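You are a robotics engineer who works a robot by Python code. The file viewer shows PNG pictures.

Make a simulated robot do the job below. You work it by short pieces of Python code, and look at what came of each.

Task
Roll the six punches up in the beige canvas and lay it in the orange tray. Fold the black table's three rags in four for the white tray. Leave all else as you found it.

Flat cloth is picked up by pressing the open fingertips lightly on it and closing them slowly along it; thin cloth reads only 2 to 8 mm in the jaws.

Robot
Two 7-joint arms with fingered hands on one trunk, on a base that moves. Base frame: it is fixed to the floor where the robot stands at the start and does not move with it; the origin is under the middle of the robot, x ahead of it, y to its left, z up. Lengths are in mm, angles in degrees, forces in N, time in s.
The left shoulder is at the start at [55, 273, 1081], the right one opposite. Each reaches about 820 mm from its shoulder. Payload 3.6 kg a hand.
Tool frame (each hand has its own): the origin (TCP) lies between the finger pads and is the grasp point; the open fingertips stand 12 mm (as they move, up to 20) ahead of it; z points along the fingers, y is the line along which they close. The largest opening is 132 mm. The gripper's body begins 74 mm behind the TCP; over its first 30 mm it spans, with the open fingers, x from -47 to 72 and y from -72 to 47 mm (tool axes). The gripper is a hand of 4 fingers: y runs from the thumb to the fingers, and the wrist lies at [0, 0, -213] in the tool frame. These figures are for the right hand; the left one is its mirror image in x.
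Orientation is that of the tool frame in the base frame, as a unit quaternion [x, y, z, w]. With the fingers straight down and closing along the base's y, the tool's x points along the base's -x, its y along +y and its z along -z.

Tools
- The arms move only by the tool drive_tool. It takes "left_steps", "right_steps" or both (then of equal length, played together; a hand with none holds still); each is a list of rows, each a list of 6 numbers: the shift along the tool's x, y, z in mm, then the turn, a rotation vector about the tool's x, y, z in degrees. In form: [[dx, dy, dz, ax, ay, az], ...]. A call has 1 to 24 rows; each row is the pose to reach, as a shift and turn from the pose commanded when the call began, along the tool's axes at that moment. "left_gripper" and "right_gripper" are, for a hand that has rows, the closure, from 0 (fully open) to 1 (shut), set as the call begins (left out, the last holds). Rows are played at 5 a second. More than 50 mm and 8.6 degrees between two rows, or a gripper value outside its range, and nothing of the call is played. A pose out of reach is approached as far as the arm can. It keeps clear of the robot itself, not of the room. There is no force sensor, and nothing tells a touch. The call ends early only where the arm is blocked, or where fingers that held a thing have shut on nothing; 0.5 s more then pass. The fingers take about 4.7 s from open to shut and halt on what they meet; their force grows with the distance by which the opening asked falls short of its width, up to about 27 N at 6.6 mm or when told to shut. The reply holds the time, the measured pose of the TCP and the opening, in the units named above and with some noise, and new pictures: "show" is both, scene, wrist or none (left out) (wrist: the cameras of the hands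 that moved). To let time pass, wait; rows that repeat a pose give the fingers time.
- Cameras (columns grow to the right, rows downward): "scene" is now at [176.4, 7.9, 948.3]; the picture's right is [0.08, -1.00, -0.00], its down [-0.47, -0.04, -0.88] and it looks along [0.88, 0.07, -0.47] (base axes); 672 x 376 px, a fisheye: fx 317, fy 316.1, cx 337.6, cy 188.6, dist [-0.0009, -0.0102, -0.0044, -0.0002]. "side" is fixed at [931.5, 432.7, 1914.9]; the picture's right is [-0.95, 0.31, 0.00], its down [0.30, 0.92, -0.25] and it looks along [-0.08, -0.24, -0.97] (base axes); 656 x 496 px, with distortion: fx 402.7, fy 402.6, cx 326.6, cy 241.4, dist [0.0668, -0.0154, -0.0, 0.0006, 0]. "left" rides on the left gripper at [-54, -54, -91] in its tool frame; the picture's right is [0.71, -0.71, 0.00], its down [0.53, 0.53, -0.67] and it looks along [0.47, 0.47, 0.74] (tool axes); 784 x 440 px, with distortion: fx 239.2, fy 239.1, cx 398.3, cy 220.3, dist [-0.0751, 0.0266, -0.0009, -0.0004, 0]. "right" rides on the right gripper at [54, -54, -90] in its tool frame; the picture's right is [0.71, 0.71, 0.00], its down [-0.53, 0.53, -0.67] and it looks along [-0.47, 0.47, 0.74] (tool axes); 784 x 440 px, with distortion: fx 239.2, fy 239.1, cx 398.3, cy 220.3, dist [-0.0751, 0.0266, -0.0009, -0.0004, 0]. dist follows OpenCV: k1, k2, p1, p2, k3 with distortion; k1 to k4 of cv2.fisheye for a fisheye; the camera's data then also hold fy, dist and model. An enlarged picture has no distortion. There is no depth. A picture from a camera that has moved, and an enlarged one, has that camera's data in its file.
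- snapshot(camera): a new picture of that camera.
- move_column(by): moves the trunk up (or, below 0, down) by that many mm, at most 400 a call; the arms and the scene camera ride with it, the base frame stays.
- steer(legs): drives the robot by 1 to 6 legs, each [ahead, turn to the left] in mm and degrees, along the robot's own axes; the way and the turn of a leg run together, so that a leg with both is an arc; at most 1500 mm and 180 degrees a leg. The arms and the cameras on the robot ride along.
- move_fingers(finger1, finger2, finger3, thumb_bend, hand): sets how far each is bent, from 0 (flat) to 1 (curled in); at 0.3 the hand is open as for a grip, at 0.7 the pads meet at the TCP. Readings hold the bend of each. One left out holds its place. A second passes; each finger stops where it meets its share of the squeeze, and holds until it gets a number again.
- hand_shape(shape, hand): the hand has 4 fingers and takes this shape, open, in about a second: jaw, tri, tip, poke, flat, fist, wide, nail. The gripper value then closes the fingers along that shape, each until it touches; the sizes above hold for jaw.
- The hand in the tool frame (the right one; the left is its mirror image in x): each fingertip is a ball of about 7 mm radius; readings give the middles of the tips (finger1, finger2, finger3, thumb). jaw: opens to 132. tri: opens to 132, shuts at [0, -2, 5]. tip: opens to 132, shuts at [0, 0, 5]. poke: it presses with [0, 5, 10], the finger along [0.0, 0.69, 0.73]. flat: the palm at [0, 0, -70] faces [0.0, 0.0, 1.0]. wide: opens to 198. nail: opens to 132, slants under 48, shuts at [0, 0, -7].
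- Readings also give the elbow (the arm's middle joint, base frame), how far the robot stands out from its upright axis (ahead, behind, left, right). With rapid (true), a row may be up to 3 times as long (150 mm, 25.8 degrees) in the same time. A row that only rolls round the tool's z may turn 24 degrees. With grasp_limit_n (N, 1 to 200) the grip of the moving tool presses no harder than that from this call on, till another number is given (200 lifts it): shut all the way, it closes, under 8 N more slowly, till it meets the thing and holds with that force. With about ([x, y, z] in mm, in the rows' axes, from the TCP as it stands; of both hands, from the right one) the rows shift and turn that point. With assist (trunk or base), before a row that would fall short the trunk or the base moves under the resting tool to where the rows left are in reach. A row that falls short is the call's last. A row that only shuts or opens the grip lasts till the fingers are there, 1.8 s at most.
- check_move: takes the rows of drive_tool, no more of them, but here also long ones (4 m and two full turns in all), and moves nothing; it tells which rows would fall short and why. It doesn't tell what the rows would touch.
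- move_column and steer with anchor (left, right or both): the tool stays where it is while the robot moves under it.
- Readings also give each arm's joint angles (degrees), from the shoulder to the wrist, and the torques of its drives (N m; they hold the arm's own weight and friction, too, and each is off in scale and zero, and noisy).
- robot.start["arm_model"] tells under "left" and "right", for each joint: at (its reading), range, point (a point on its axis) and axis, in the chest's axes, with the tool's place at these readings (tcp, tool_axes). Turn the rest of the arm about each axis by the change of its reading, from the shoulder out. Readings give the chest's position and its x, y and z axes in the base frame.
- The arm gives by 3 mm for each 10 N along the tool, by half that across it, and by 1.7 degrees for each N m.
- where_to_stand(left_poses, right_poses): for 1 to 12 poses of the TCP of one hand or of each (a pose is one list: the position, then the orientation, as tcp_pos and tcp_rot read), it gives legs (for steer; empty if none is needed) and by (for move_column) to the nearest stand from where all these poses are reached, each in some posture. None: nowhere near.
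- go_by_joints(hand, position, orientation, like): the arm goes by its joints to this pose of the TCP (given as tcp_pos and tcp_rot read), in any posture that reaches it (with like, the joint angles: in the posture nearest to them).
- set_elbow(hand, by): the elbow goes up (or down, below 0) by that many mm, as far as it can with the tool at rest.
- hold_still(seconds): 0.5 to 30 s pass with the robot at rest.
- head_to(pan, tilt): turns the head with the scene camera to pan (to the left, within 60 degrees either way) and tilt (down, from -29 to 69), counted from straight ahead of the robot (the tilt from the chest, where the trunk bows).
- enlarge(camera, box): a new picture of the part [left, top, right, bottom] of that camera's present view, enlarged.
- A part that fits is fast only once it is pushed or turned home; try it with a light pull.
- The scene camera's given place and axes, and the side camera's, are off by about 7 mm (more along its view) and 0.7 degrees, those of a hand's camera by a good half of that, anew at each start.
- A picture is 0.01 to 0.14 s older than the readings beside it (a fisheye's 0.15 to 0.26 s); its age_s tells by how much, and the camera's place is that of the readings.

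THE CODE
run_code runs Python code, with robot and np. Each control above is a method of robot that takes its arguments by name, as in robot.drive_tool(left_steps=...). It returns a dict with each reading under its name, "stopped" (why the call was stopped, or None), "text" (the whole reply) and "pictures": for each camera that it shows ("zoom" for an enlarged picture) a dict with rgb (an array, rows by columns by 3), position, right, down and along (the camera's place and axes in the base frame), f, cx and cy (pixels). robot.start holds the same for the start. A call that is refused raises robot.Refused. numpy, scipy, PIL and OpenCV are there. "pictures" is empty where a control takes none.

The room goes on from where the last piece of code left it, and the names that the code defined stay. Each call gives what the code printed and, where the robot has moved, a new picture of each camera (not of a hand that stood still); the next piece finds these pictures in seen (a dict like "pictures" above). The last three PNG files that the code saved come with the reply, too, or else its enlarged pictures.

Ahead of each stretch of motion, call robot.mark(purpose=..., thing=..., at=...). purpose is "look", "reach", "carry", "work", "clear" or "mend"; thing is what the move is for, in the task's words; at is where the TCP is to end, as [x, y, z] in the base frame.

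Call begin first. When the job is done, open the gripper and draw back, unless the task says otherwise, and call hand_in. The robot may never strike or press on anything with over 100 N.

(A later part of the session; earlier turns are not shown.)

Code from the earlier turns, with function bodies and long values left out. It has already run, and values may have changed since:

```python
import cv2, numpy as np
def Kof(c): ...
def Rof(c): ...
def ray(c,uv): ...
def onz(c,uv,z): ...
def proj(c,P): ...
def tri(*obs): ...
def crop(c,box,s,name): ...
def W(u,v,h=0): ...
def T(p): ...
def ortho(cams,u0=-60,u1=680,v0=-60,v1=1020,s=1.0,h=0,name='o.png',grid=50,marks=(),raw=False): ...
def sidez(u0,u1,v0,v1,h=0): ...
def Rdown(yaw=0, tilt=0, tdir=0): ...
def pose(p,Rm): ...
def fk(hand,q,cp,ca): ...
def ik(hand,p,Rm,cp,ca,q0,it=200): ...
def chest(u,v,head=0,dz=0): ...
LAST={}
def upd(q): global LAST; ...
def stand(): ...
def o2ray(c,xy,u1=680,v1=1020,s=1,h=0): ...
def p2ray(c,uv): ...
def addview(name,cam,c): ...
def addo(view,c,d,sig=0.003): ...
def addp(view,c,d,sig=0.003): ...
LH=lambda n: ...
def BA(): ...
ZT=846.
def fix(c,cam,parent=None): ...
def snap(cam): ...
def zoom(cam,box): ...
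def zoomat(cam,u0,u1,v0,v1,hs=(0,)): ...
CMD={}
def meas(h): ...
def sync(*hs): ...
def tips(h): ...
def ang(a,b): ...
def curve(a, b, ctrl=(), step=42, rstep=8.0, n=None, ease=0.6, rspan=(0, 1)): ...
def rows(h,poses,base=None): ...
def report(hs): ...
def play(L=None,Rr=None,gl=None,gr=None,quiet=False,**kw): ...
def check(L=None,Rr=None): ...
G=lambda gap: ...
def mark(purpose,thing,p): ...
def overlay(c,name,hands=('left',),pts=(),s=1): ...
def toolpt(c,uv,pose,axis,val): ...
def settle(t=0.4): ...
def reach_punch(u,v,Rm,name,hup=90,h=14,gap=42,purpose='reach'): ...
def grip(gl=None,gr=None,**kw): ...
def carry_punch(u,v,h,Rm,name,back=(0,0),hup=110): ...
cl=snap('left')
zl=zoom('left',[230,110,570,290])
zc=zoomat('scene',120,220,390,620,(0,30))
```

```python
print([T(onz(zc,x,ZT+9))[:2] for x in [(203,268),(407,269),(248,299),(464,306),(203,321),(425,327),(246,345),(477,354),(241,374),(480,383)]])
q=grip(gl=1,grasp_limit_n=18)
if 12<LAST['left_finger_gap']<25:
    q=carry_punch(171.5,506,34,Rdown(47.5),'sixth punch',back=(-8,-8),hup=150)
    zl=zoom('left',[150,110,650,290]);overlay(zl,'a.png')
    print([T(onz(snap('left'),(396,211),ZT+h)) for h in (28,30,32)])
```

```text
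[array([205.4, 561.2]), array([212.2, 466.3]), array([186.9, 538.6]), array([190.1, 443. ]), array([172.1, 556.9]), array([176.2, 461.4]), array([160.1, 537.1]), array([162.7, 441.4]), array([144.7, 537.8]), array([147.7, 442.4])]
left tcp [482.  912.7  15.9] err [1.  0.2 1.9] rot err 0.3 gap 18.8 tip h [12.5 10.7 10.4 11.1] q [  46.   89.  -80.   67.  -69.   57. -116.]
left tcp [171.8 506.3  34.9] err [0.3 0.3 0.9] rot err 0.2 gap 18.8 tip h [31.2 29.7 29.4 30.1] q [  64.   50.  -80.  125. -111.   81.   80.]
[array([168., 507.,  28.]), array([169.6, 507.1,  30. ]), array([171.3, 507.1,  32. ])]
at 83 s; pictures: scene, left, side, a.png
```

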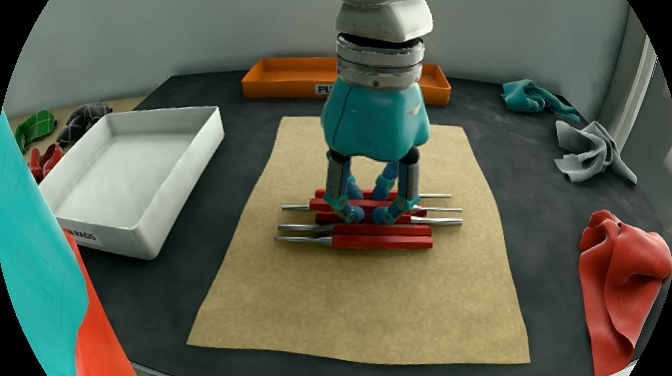

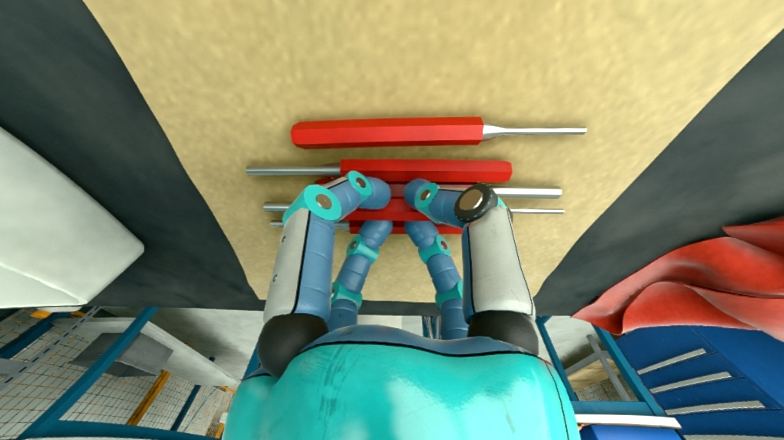

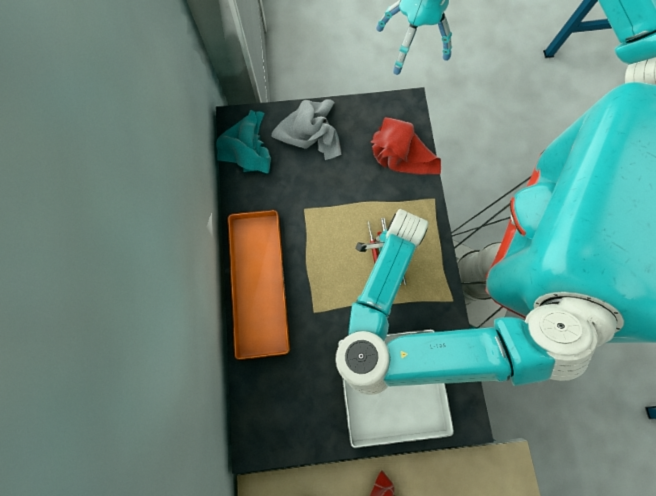

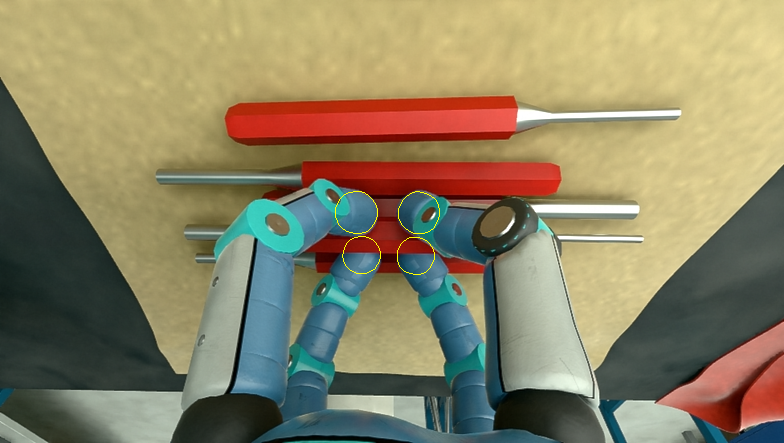

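```python
a_=T(onz(zl,(620,209),ZT+14));b_=T(onz(zl,(620,238.5),ZT+31));print(a_,b_)
du=float(np.clip(a_[0]-b_[0],-3,3))
q=play(L=[(W(171.5+du,506,31),Rdown(47.5))])
q=grip(gl=G(36))
mark('clear','sixth punch',W(150,620,130))
q=play(L=curve(CMD['left'],(W(130,620,130),Rdown(70)),ctrl=[W(171.5,506,130)],rspan=(0.3,1)),gl=G(60))
zc=zoomat('scene',120,220,390,620,(0,30));overlay(zc,'b.png')
```

```text
[175.1 416.1  14. ] [174. 424.  31.]
left tcp [172.6 506.1  32.4] err [0.  0.1 1.4] rot err 0.3 gap 18.8 tip h [28.7 27.2 26.9 27.6] q [  64.   50.  -80.  124. -111.   81.   79.]
left tcp [173.1 506.8  32.4] err [0.6 0.8 1.4] rot err 0.2 gap 36.4 tip h [27.2 27.6 26.6 28. ] q [  64.   50.  -80.  124. -111.   81.   79.]
left tcp [147.  577.2 126.2] err [ 17.  -42.8  -3.8] rot err 8.3 gap 60.0 tip h [120.8 121.4 121.2 121.5] q [  40.   48.  -39.  144. -104.  115.   94.]
at 87 s; pictures: scene, left, side, b.png
```

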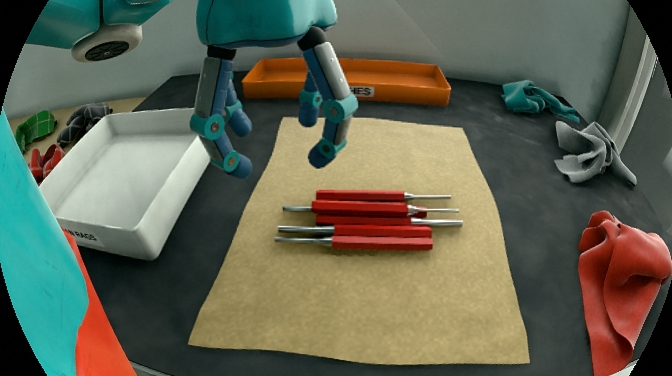

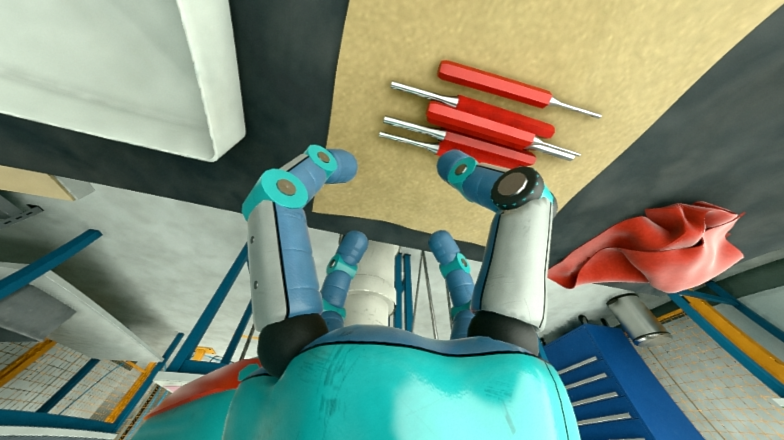

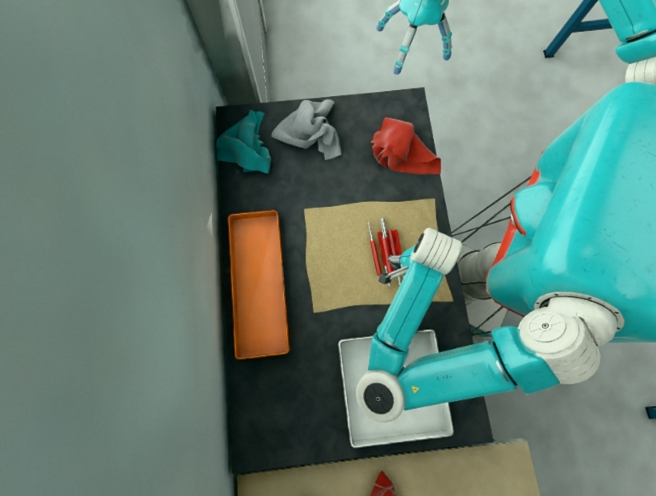

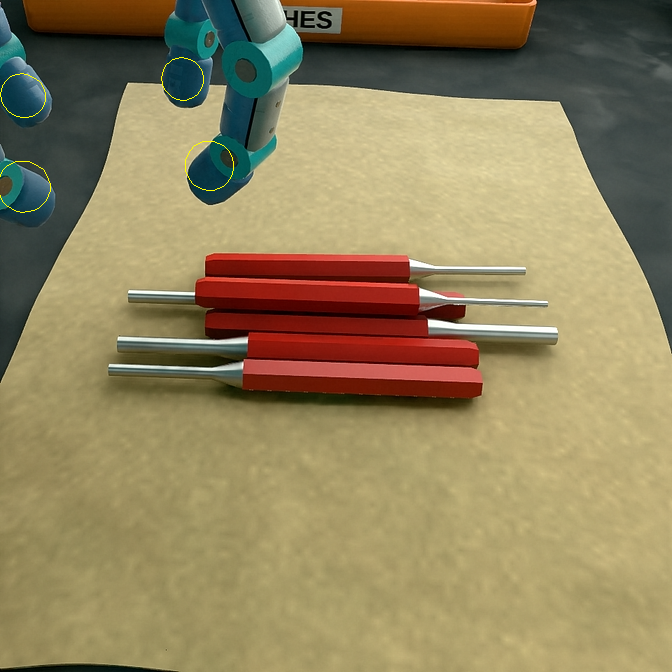

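```python
print(q['text'][:300])
sync()
def goto(u,v,hd,back=False,scale=0.93):
    u0,v0,h0=stand();d=np.array([u-u0,v-v0]);L=np.linalg.norm(d)
    a=np.degrees(np.arctan2(d[1],d[0]))+(180 if back else 0);w=lambda x:(x+180)%360-180
    q=upd(robot.steer(legs=[[0,float(w(a-h0))],[float((-L if back else L)*scale),0],[0,float(w(hd-a))]]));sync();print(stand());return q
mark('reach','near edge of the beige canvas',W(55,610,60))
q=goto(-270,475,0,back=True)
q=upd(robot.head_to(pan=0,tilt=42));sync()
report(['left','right'])
```

```text
t: 87.3
left_tcp_pos: [681.9, 342.5, 972.2]
left_tcp_rot: [-0.421, 0.907, 0.0, -0.001]
left_finger_gap: 60.0
left_shape: jaw
left_bend: [0.52, 0.52, 0.52, 0.52]
left_fingertips: [[-37.7, 0.1, 5.3], [-0.1, 35.7, 4.8], [37.0, -0.4, 5.1], [0.3, -36.2, 4.7]]
left_joint angles: [40.1, 48.4, -39.2, 144.0,
(np.float64(-269.6619973362664), np.float64(465.39640865891465), -0.5999999999999996)
left tcp [  4.3 678.1 125.8] err [0. 0. 0.] rot err 0.0 gap 60.0 tip h [120.5 121.1 120.7 121. ] q [  40.   48.  -39.  144. -104.  115.   93.]
right tcp [222.2 319.7 369.5] err [0. 0. 0.] rot err 0.0 gap 132.0 tip h [364.9 364.7 364.5 364.7] q [112.  46. -81.  77. -65.  98. 146.]
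at 96 s; pictures: scene, right, left, side
```

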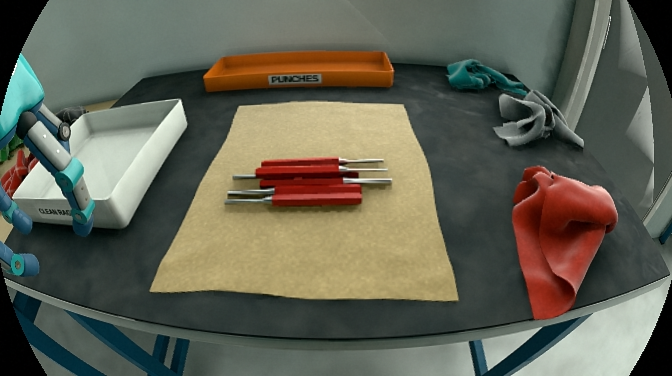

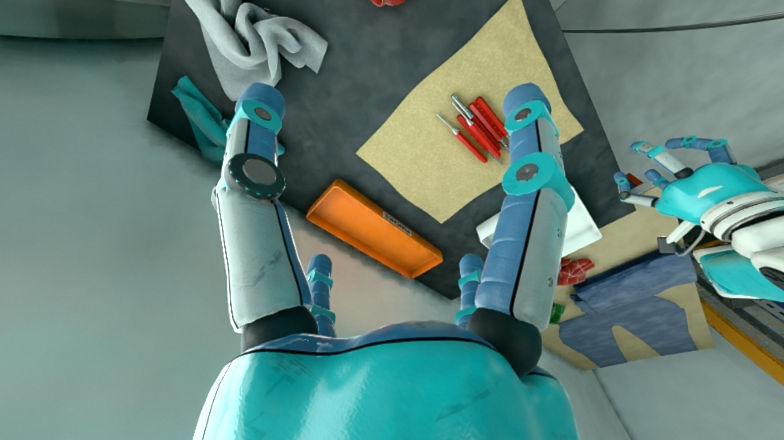

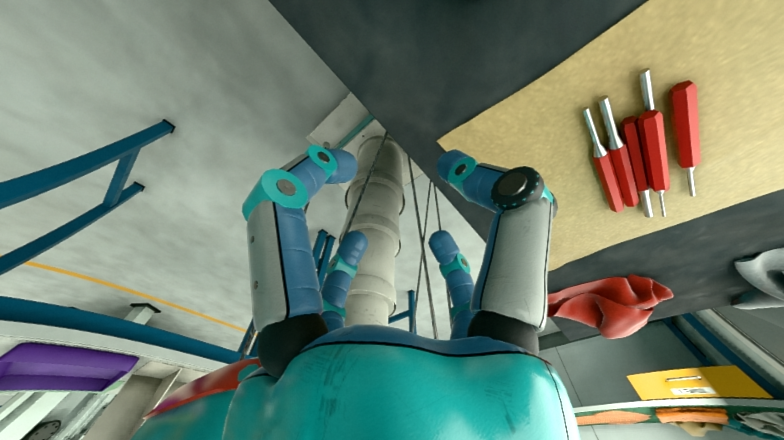

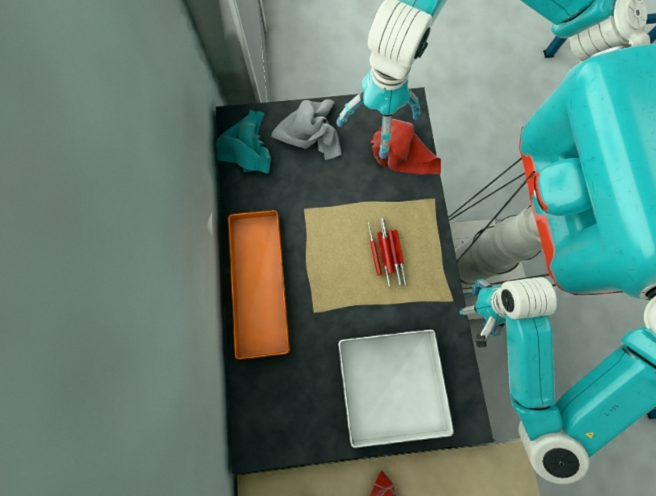

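```python
q=upd(robot.hand_shape(shape='tip',hand='left'))
q=upd(robot.hand_shape(shape='tip',hand='right'))
for h in('left','right'): print(LAST[h+'_fingertips'],LAST[h+'_finger_gap'],LAST[h+'_bend'])
zs_=zoomat('side',-20,420,260,740)
_=ortho(zs_,-20,420,260,740,s=2,h=2,name='a.png',grid=20)
_=ortho(snap('scene'),-20,420,260,740,s=2,h=2,name='b.png',grid=20)
```

```text
[[-96.2, 0.0, -8.6], [0.7, 73.2, 4.8], [95.8, -0.1, -9.3], [-0.2, -73.1, 5.1]] 131.6 [0.06, 0.3, 0.06, 0.3]
[[96.3, -0.1, -9.3], [0.2, 71.7, 4.5], [-96.3, 0.1, -9.2], [0.0, -73.1, 5.1]] 132.0 [0.05, 0.3, 0.05, 0.27]
at 98 s; pictures: scene, left, side, a.png, b.png
```

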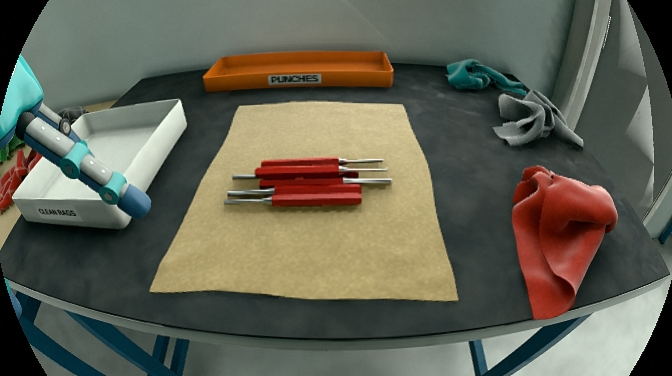

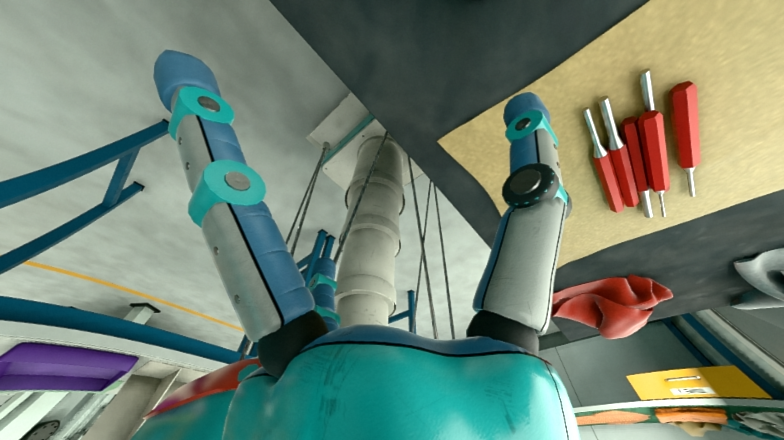

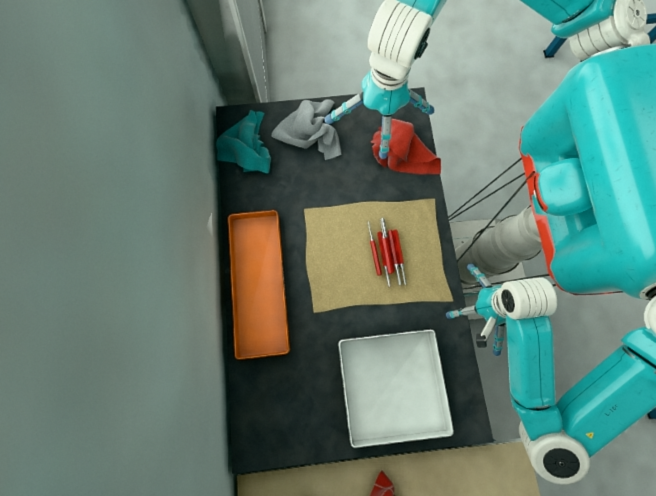

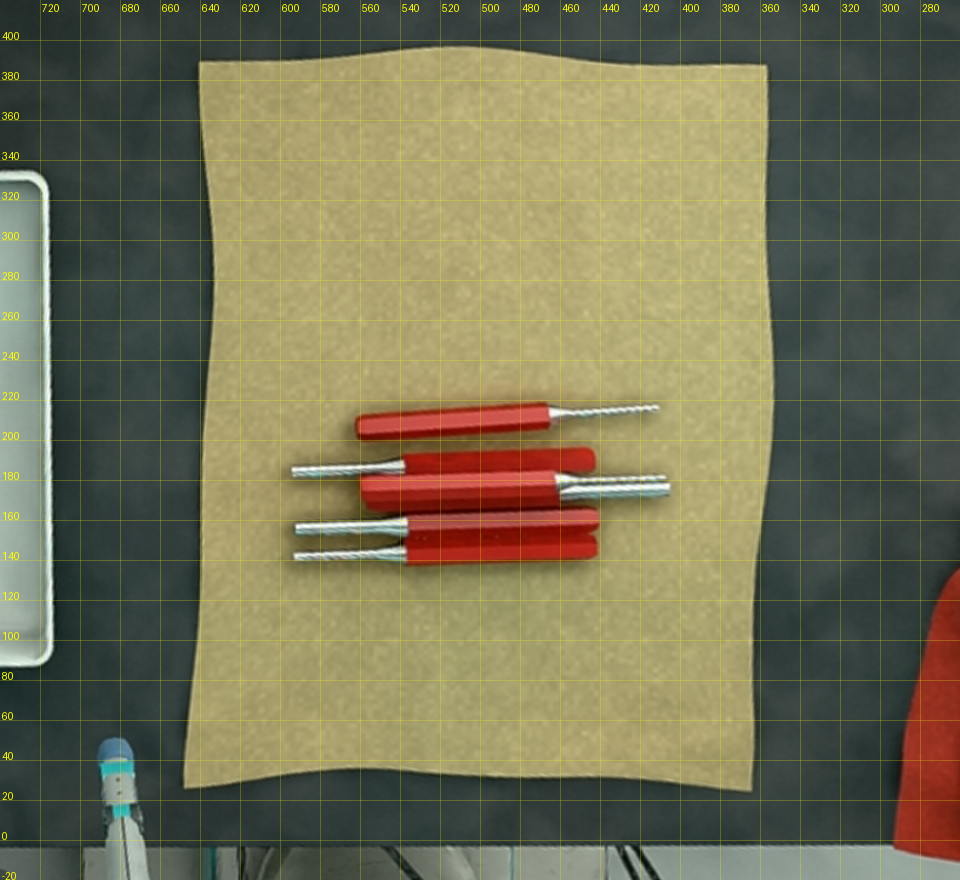

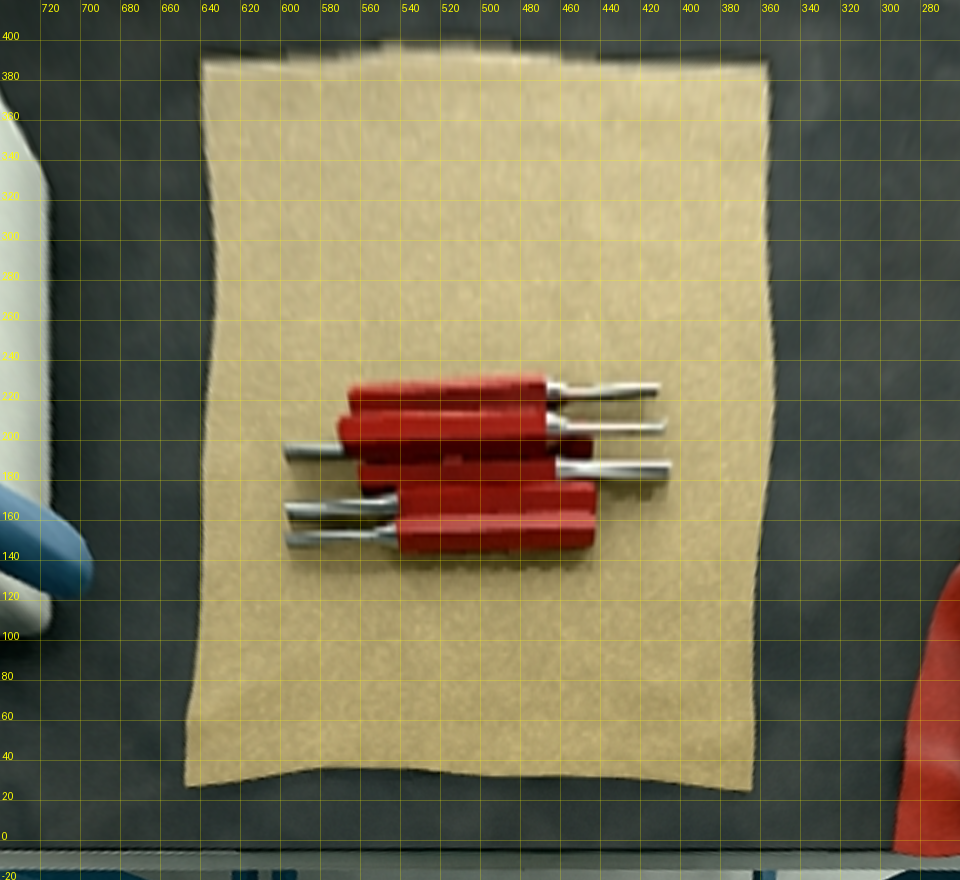

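```python
def cwait(a,n): return a+[a[-1]]*(n-len(a))
def curve2(tl,tr,cl=(),cr=(),**kw):
    a=curve(CMD['left'],tl,ctrl=cl,**kw);b=curve(CMD['right'],tr,ctrl=cr,**kw);n=max(len(a),len(b))
    return curve(CMD['left'],tl,ctrl=cl,n=n,**kw),curve(CMD['right'],tr,ctrl=cr,n=n,**kw)
RL=Rdown(80);RR=Rdown(80)
a,b=curve2((W(56,600,40),RL),(W(53,408,40),RR),cl=[W(56,610,120)],cr=[W(53,408,200)],rspan=(0,0.85))
check(L=a,Rr=b)
```

```text
every row is in reach
left fingertips at the last pose, as now bent (base frame): [[633.0, 473.0, 895.0], [529.0, 411.0, 881.0], [561.0, 295.0, 895.0], [665.0, 357.0, 881.0]]
right fingertips at the last pose, as now bent (base frame): [[518.0, 107.0, 896.0], [487.0, 223.0, 882.0], [590.0, 286.0, 896.0], [622.0, 169.0, 882.0]]
at 98 s; pictures: scene, side
```

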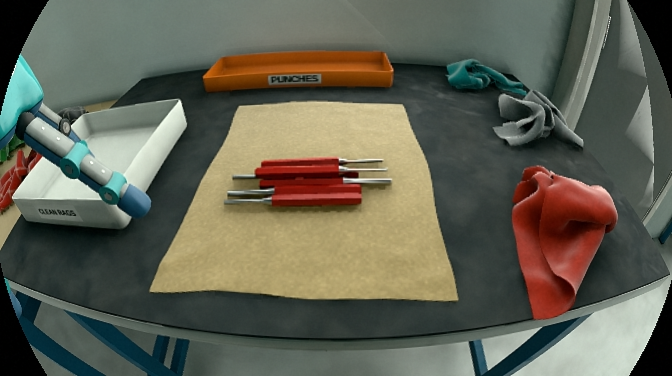

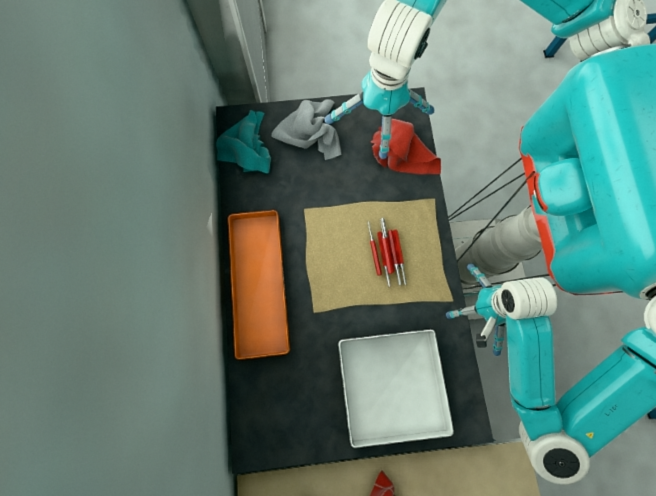

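```python
def curve2(tl,tr,cl=(),cr=(),nmin=1,**kw):
    a=curve(CMD['left'],tl,ctrl=cl,**kw);b=curve(CMD['right'],tr,ctrl=cr,**kw);n=max(len(a),len(b),nmin)
    return curve(CMD['left'],tl,ctrl=cl,n=n,**kw),curve(CMD['right'],tr,ctrl=cr,n=n,**kw)
a,b=curve2((W(56,600,30),RL),(W(53,408,30),RR),cl=[W(56,600,130),W(56,600,70)],cr=[W(53,408,200),W(53,408,80)],rspan=(0,0.85),nmin=17,ease=2)
mark('reach','near edge of the beige canvas',W(55,504,18))
q=play(L=a,Rr=b,gl=G(32),gr=G(32))
for h in('left','right'): print(LAST[h+'_fingertips'],LAST[h+'_joint torques'])
zl=zoom('left',[230,90,570,290]);overlay(zl,'a.png')
zr=zoom('right',[230,90,570,290]);overlay(zr,'b.png',hands=('right',))
zc=zoomat('scene',0,120,340,670,(0,60));overlay(zc,'c.png',hands=('left','right'))
```

```text
left tcp [ 55.4 600.   29.7] err [-0.6  0.  -0.3] rot err 0.2 gap 31.2 tip h [38.2 24.9 37.9 24.5] q [  55.   41.  -70.  122. -116.   92.   79.]
right tcp [ 52.5 407.9  30.7] err [-0.5 -0.1  0.7] rot err 0.2 gap 30.0 tip h [36.3 26.  37.1 25. ] q [  84.   28.  -96.  113. -103.   69.  113.]
[[-96.2, 0.0, -8.6], [-0.7, 21.8, 4.9], [95.1, -0.3, -8.2], [-0.3, -23.3, 5.1]] [14.19, 4.31, 5.95, 2.01, -0.13, -0.01, 0.14]
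[[91.6, -0.1, -5.4], [0.9, 22.0, 4.7], [-92.2, -0.7, -6.6], [0.2, -22.8, 5.7]] [13.34, 3.92, 4.75, 0.37, 0.18, -0.03, 0.2]
at 102 s; pictures: scene, right, left, side, a.png, b.png, c.png
```

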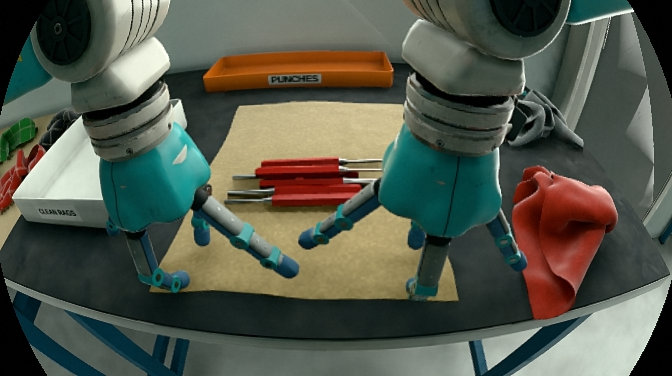

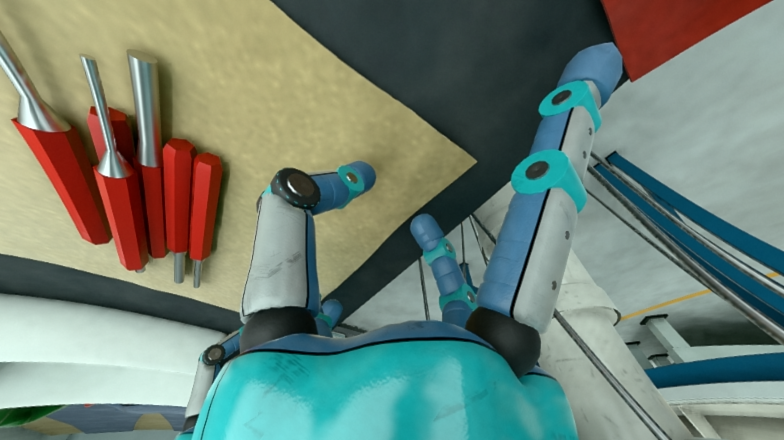

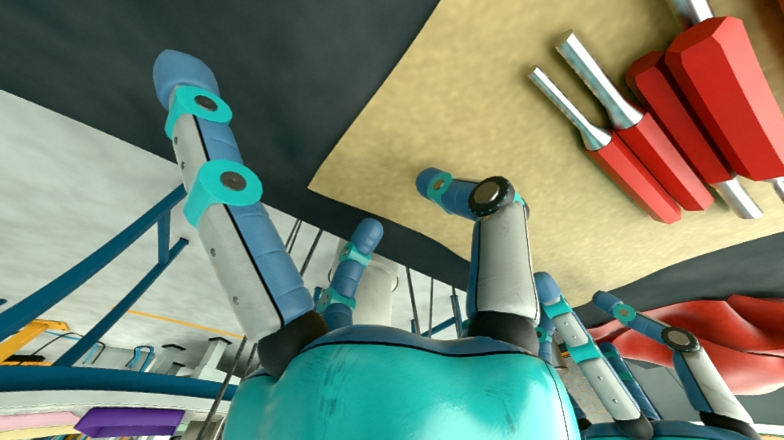

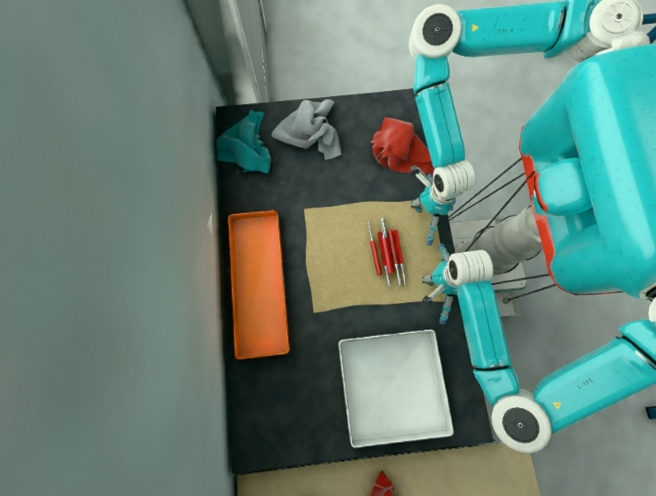

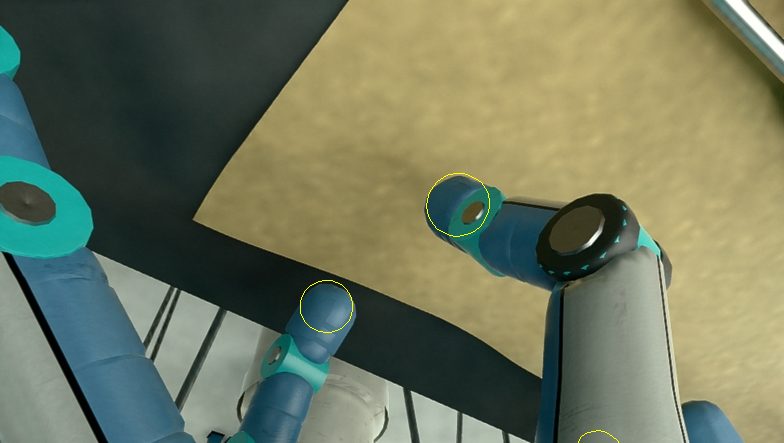

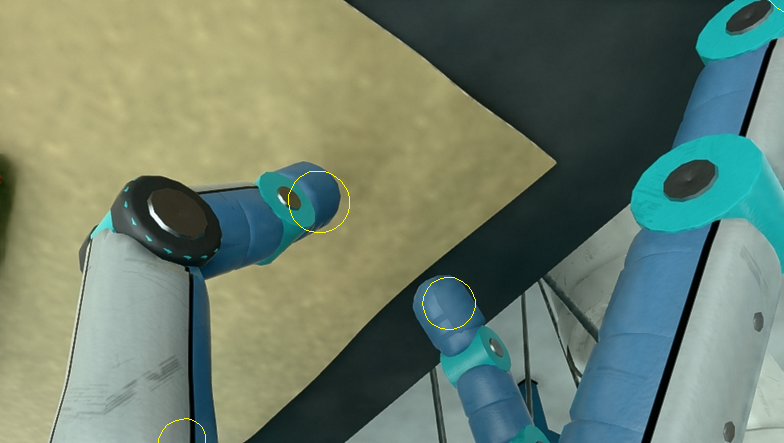

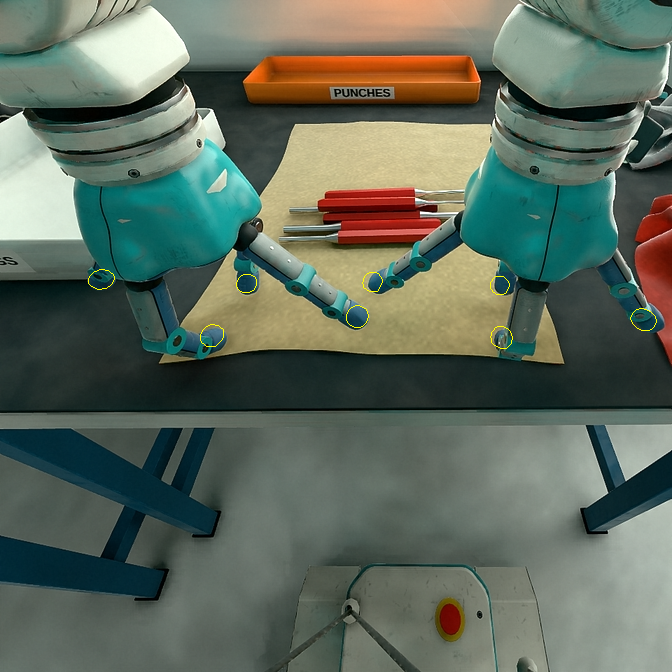

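```python
for h in (4,8): print(h,T(onz(zl,(340,279),ZT+h)),T(onz(zl,(192,219),ZT+h)),T(onz(zr,(430,266),ZT+h)),T(onz(zr,(556,162),ZT+h)))
print(T(tips('left')),T(tips('right')))
q=play(L=[(W(56,600,h),RL) for h in (24,19,16.5,16.5)],Rr=[(W(53,408,h),RR) for h in (24,19,15,15)])
for h in('left','right'): print(LAST[h+'_fingertips'],LAST[h+'_joint torques'])
zl=zoom('left',[230,90,570,290]);overlay(zl,'a.png')
zr=zoom('right',[230,90,570,290]);overlay(zr,'b.png',hands=('right',))
```

```text
4 [ 27.9 598.1   4. ] [ 23.  643.6   4. ] [ 30.4 416.8   4. ] [ 25.2 370.2   4. ]
8 [ 31.1 599.7   8. ] [ 26.3 643.7   8. ] [ 32.6 414.4   8. ] [ 27.6 369.3   8. ]
[[ 71.9 694.8  38.2]
 [ 34.  604.4  24.9]
 [ 39.4 506.3  37.9]
 [ 78.4 596.3  24.5]] [[ 36.9 317.6  36.3]
 [ 30.7 410.8  26. ]
 [ 69.  498.6  37.1]
 [ 74.9 403.8  25. ]]
left tcp [ 55.8 600.1  17.7] err [-0.2  0.1  1.2] rot err 0.1 gap 32.8 tip h [26.3 12.8 25.9 12.6] q [  54.   41.  -71.  121. -118.   91.   78.]
right tcp [ 52.1 407.7  17. ] err [-0.9 -0.3  2. ] rot err 0.2 gap 32.4 tip h [22.5 12.3 23.5 11.7] q [  82.   28.  -97.  112. -105.   69.  112.]
[[-96.2, 0.0, -8.6], [-0.7, 21.8, 4.9], [95.1, -0.3, -8.2], [-0.3, -23.3, 5.1]] [12.07, 3.87, 4.68, 1.85, 0.04, -0.15, 0.16]
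[[91.6, -0.1, -5.4], [0.9, 22.0, 4.7], [-92.2, -0.7, -6.6], [0.1, -22.6, 5.3]] [12.22, 2.97, 4.19, 0.24, 0.17, -0.17, 0.12]
at 103 s; pictures: scene, right, left, side, a.png, b.png
```

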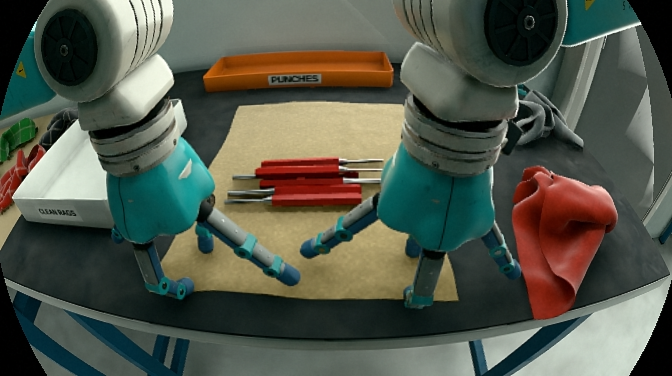

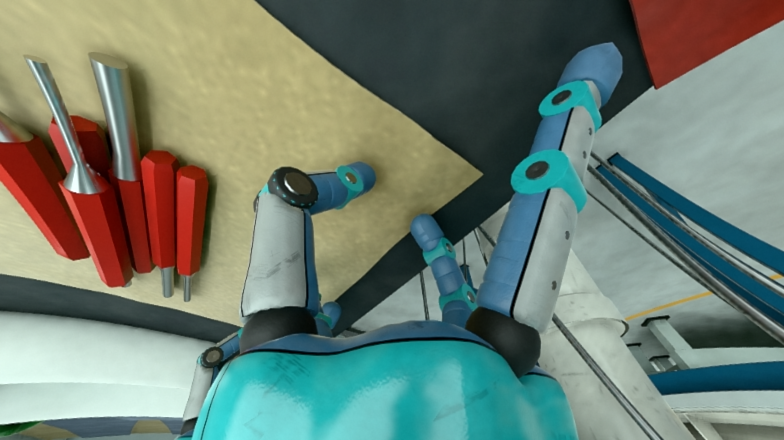

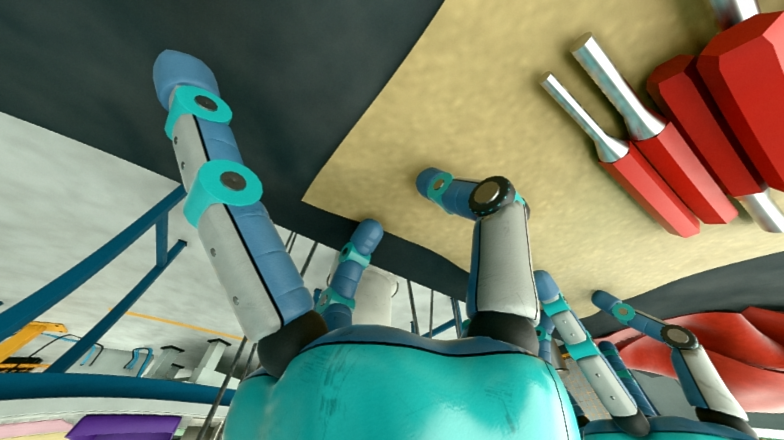

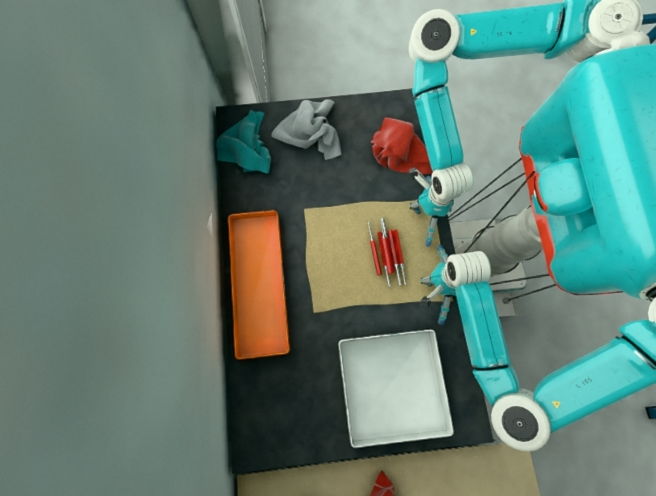

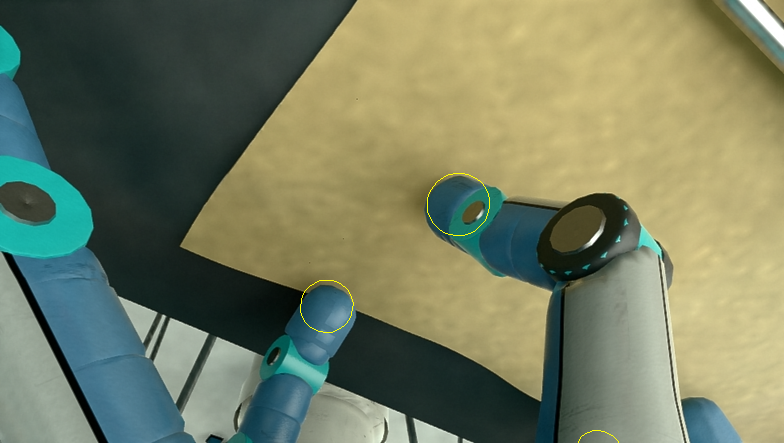

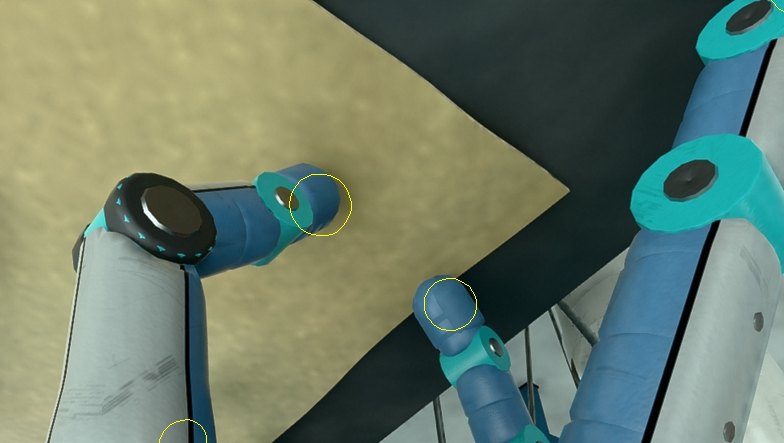

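```python
n=7
a=[(W(56+15*min(1,(i+1)/6),600-2.6*min(1,(i+1)/6),15.3),RL) for i in range(n)]
b=[(W(54+15*min(1,(i+1)/6),408-2.6*min(1,(i+1)/6),14),RR) for i in range(n)]
q=play(L=a,Rr=b,gl=1,gr=1,grasp_limit_n=200)
for h in('left','right'): print(LAST[h+'_fingertips'],LAST[h+'_joint torques'])
zl=zoom('left',[230,90,570,290]);overlay(zl,'a.png')
zr=zoom('right',[230,90,570,290]);overlay(zr,'b.png',hands=('right',))
zc=zoomat('scene',20,120,340,670,(0,40));overlay(zc,'c.png',hands=())
```

```text
left tcp [ 70.4 597.9  15.6] err [-0.6  0.5  0.3] rot err 0.2 gap 12.8 tip h [19.6 15.3 19.5 18.1] q [  54.   40.  -71.  118. -117.   90.   76.]
right tcp [ 66.8 406.   16.9] err [-2.2  0.6  2.9] rot err 0.5 gap 15.6 tip h [22.3 12.6 23.5 11.8] q [  82.   28.  -96.  109. -103.   68.  109.]
[[-89.7, -0.3, -4.0], [-0.9, 14.5, 0.3], [89.3, 0.0, -3.9], [0.4, 8.4, -2.5]] [14.04, 4.73, 5.88, 1.83, -0.28, -0.06, 0.15]
[[91.6, -0.1, -5.4], [-0.1, 28.7, 4.5], [-92.2, -0.7, -6.6], [0.0, -0.1, 5.1]] [12.5, 3.6, 3.68, -0.96, -0.27, -0.05, 0.2]
at 108 s; pictures: scene, right, left, side, a.png, b.png, c.png
```

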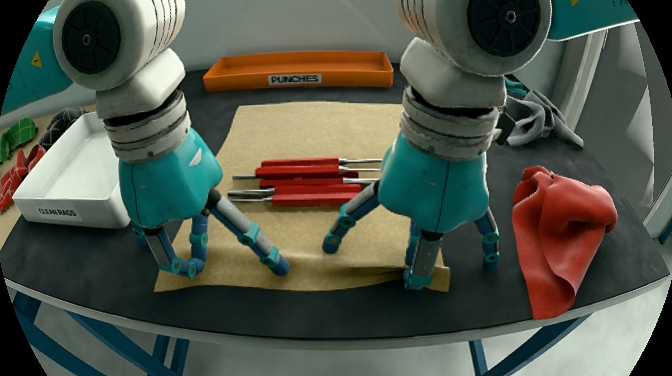

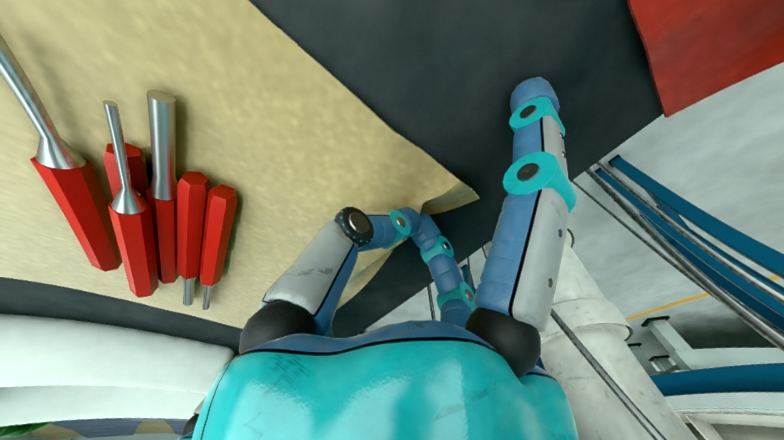

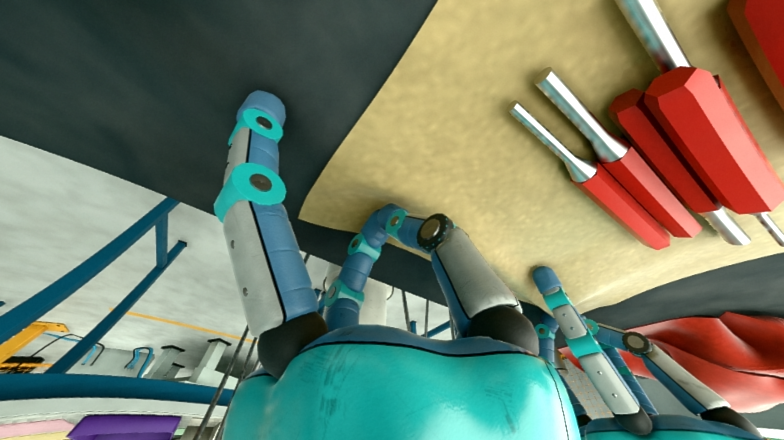

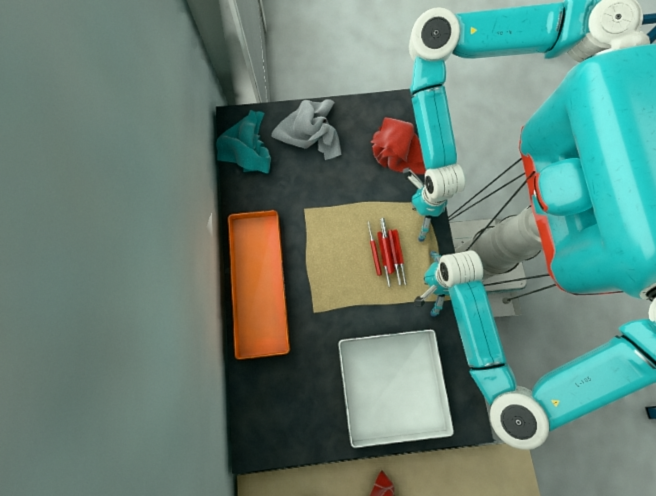

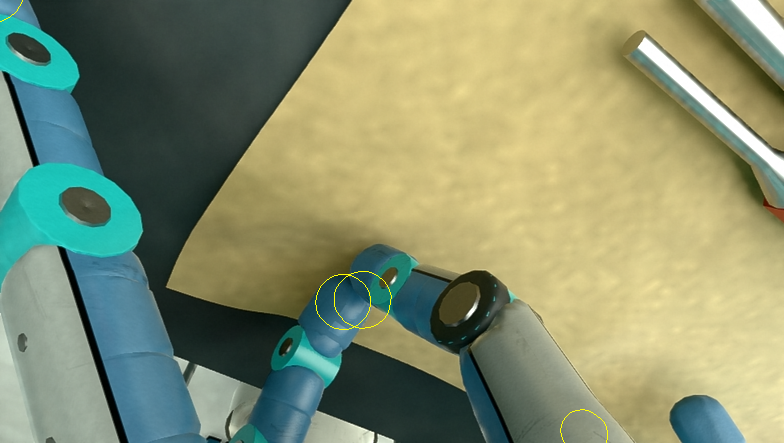

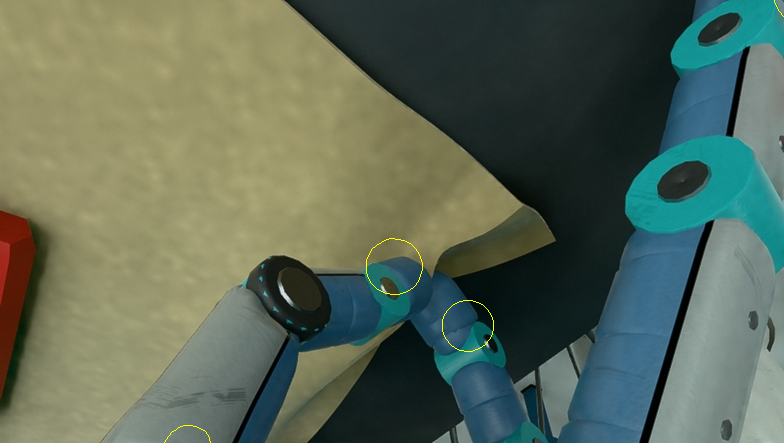

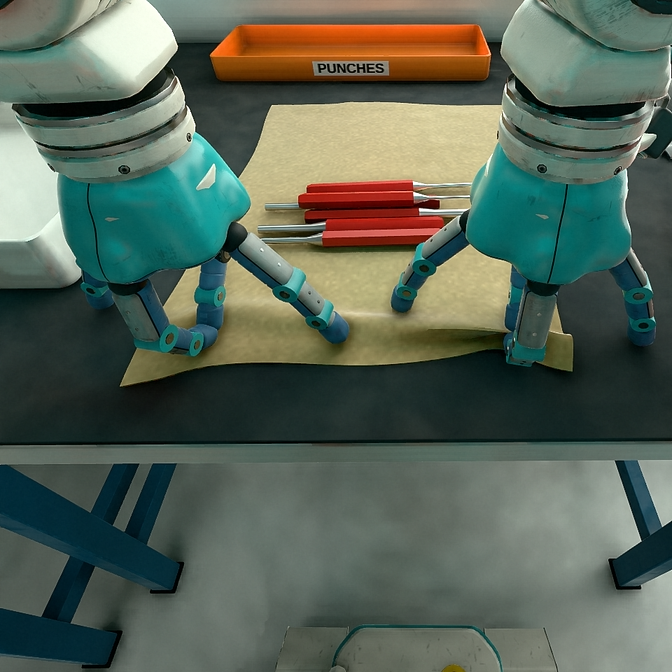

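```python
print(q['text'])
q=upd(robot.hold_still(seconds=0.5));print(q['text'])
zl=zoom('left',[300,160,480,280]);overlay(zl,'a.png')
zr=zoom('right',[320,160,500,280]);overlay(zr,'b.png',hands=('right',))
zc=zoom('scene',[130,200,300,320]);overlay(zc,'c.png',hands=('left','right'))
```

```text
t: 105.4
left_tcp_pos: [611.2, 378.5, 861.6]
left_tcp_rot: [-0.561, 0.828, 0.001, -0.001]
left_finger_gap: 12.8
left_shape: tip
left_bend: [0.12, 0.67, 0.12, 0.7]
left_fingertips: [[-89.7, -0.3, -4.0], [-0.9, 14.5, 0.3], [89.3, 0.0, -3.9], [0.4, 8.4, -2.5]]
left_joint angles: [54.4, 40.1, -70.7, 117.9, -117.1, 90.2, 75.9]
left_joint torques: [14.04, 4.73, 5.88, 1.83, -0.28, -0.06, 0.15]
left_elbow: [624.0, 666.9, 1087.8]
right_tcp_pos: [568.1, 191.5, 862.9]
right_tcp_rot: [-0.562, 0.827, 0.003, -0.002]
right_finger_gap: 15.6
right_shape: tip
right_bend: [0.09, 0.57, 0.08, 0.7]
right_fingertips: [[91.6, -0.1, -5.4], [-0.1, 28.7, 4.5], [-92.2, -0.7, -6.6], [0.0, -0.1, 5.1]]
right_joint angles: [82.0, 28.3, -96.4, 108.9, -103.1, 68.1, 108.6]
right_joint torques: [12.5, 3.6, 3.68, -0.96, -0.27, -0.05, 0.2]
right_elbow: [526.9, -72.1, 1191.0]
left joints allow a turn about the tool's z of: [260.0, -110.0]
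right joints allow a turn about the tool's z of: [90.0, -280.0]
trunk travel left (down, up): [-489.0, 187.0]
robot x, y, heading: [251.1, 319.0, -12.5]
stands out: [420.0, 260.0, 480.0, 390.0]
chest position: [257.4, 317.2, 1211.9]
chest axes: [[0.9764, -0.2157, -0.0123], [0.2157, 0.9765, 0.0], [0.0121, -0.0026, 0.9999]]
head pan, tilt: [-0.1, 42.0]
t: 108.4
left_tcp_pos: [610.8, 378.6, 862.8]
left_tcp_rot: [-0.561, 0.828, 0.0, -0.001]
left_finger_gap: 0.4
left_shape: tip
left_bend: [0.28, 0.67, 0.28, 0.7]
left_fingertips: [[-75.4, 0.2, 3.6], [-0.4, 11.9, 4.7], [74.8, -0.2, 4.0], [-0.3, 5.6, 2.8]]
left_joint angles: [54.5, 40.2, -70.6, 118.2, -117.0, 90.3, 76.0]
left_joint torques: [13.83, 4.45, 5.15, 0.93, -0.46, -0.12, 0.09]
left_elbow: [623.8, 668.0, 1089.0]
right_tcp_pos: [569.9, 190.9, 862.2]
right_tcp_rot: [-0.561, 0.828, 0.0, -0.001]
right_finger_gap: 7.6
right_shape: tip
right_bend: [0.27, 0.63, 0.28, 0.7]
right_fingertips: [[76.1, -0.2, 3.8], [-0.4, 19.5, 5.1], [-75.0, -0.2, 3.4], [-0.5, 11.0, -2.0]]
right_joint angles: [82.0, 28.3, -96.6, 108.8, -103.6, 68.1, 108.8]
right_joint torques: [11.64, 2.79, 3.31, 0.62, 0.46, -0.31, 0.15]
right_elbow: [526.9, -72.1, 1191.0]
trunk travel left (down, up): [-489.0, 187.0]
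robot x, y, heading: [251.1, 319.0, -12.5]
stands out: [420.0, 260.0, 480.0, 390.0]
chest position: [257.6, 317.1, 1212.0]
chest axes: [[0.9764, -0.2157, -0.0125], [0.2157, 0.9765, 0.0], [0.0122, -0.0027, 0.9999]]
head pan, tilt: [-0.1, 42.0]
at 110 s; pictures: scene, side, a.png, b.png, c.png
```

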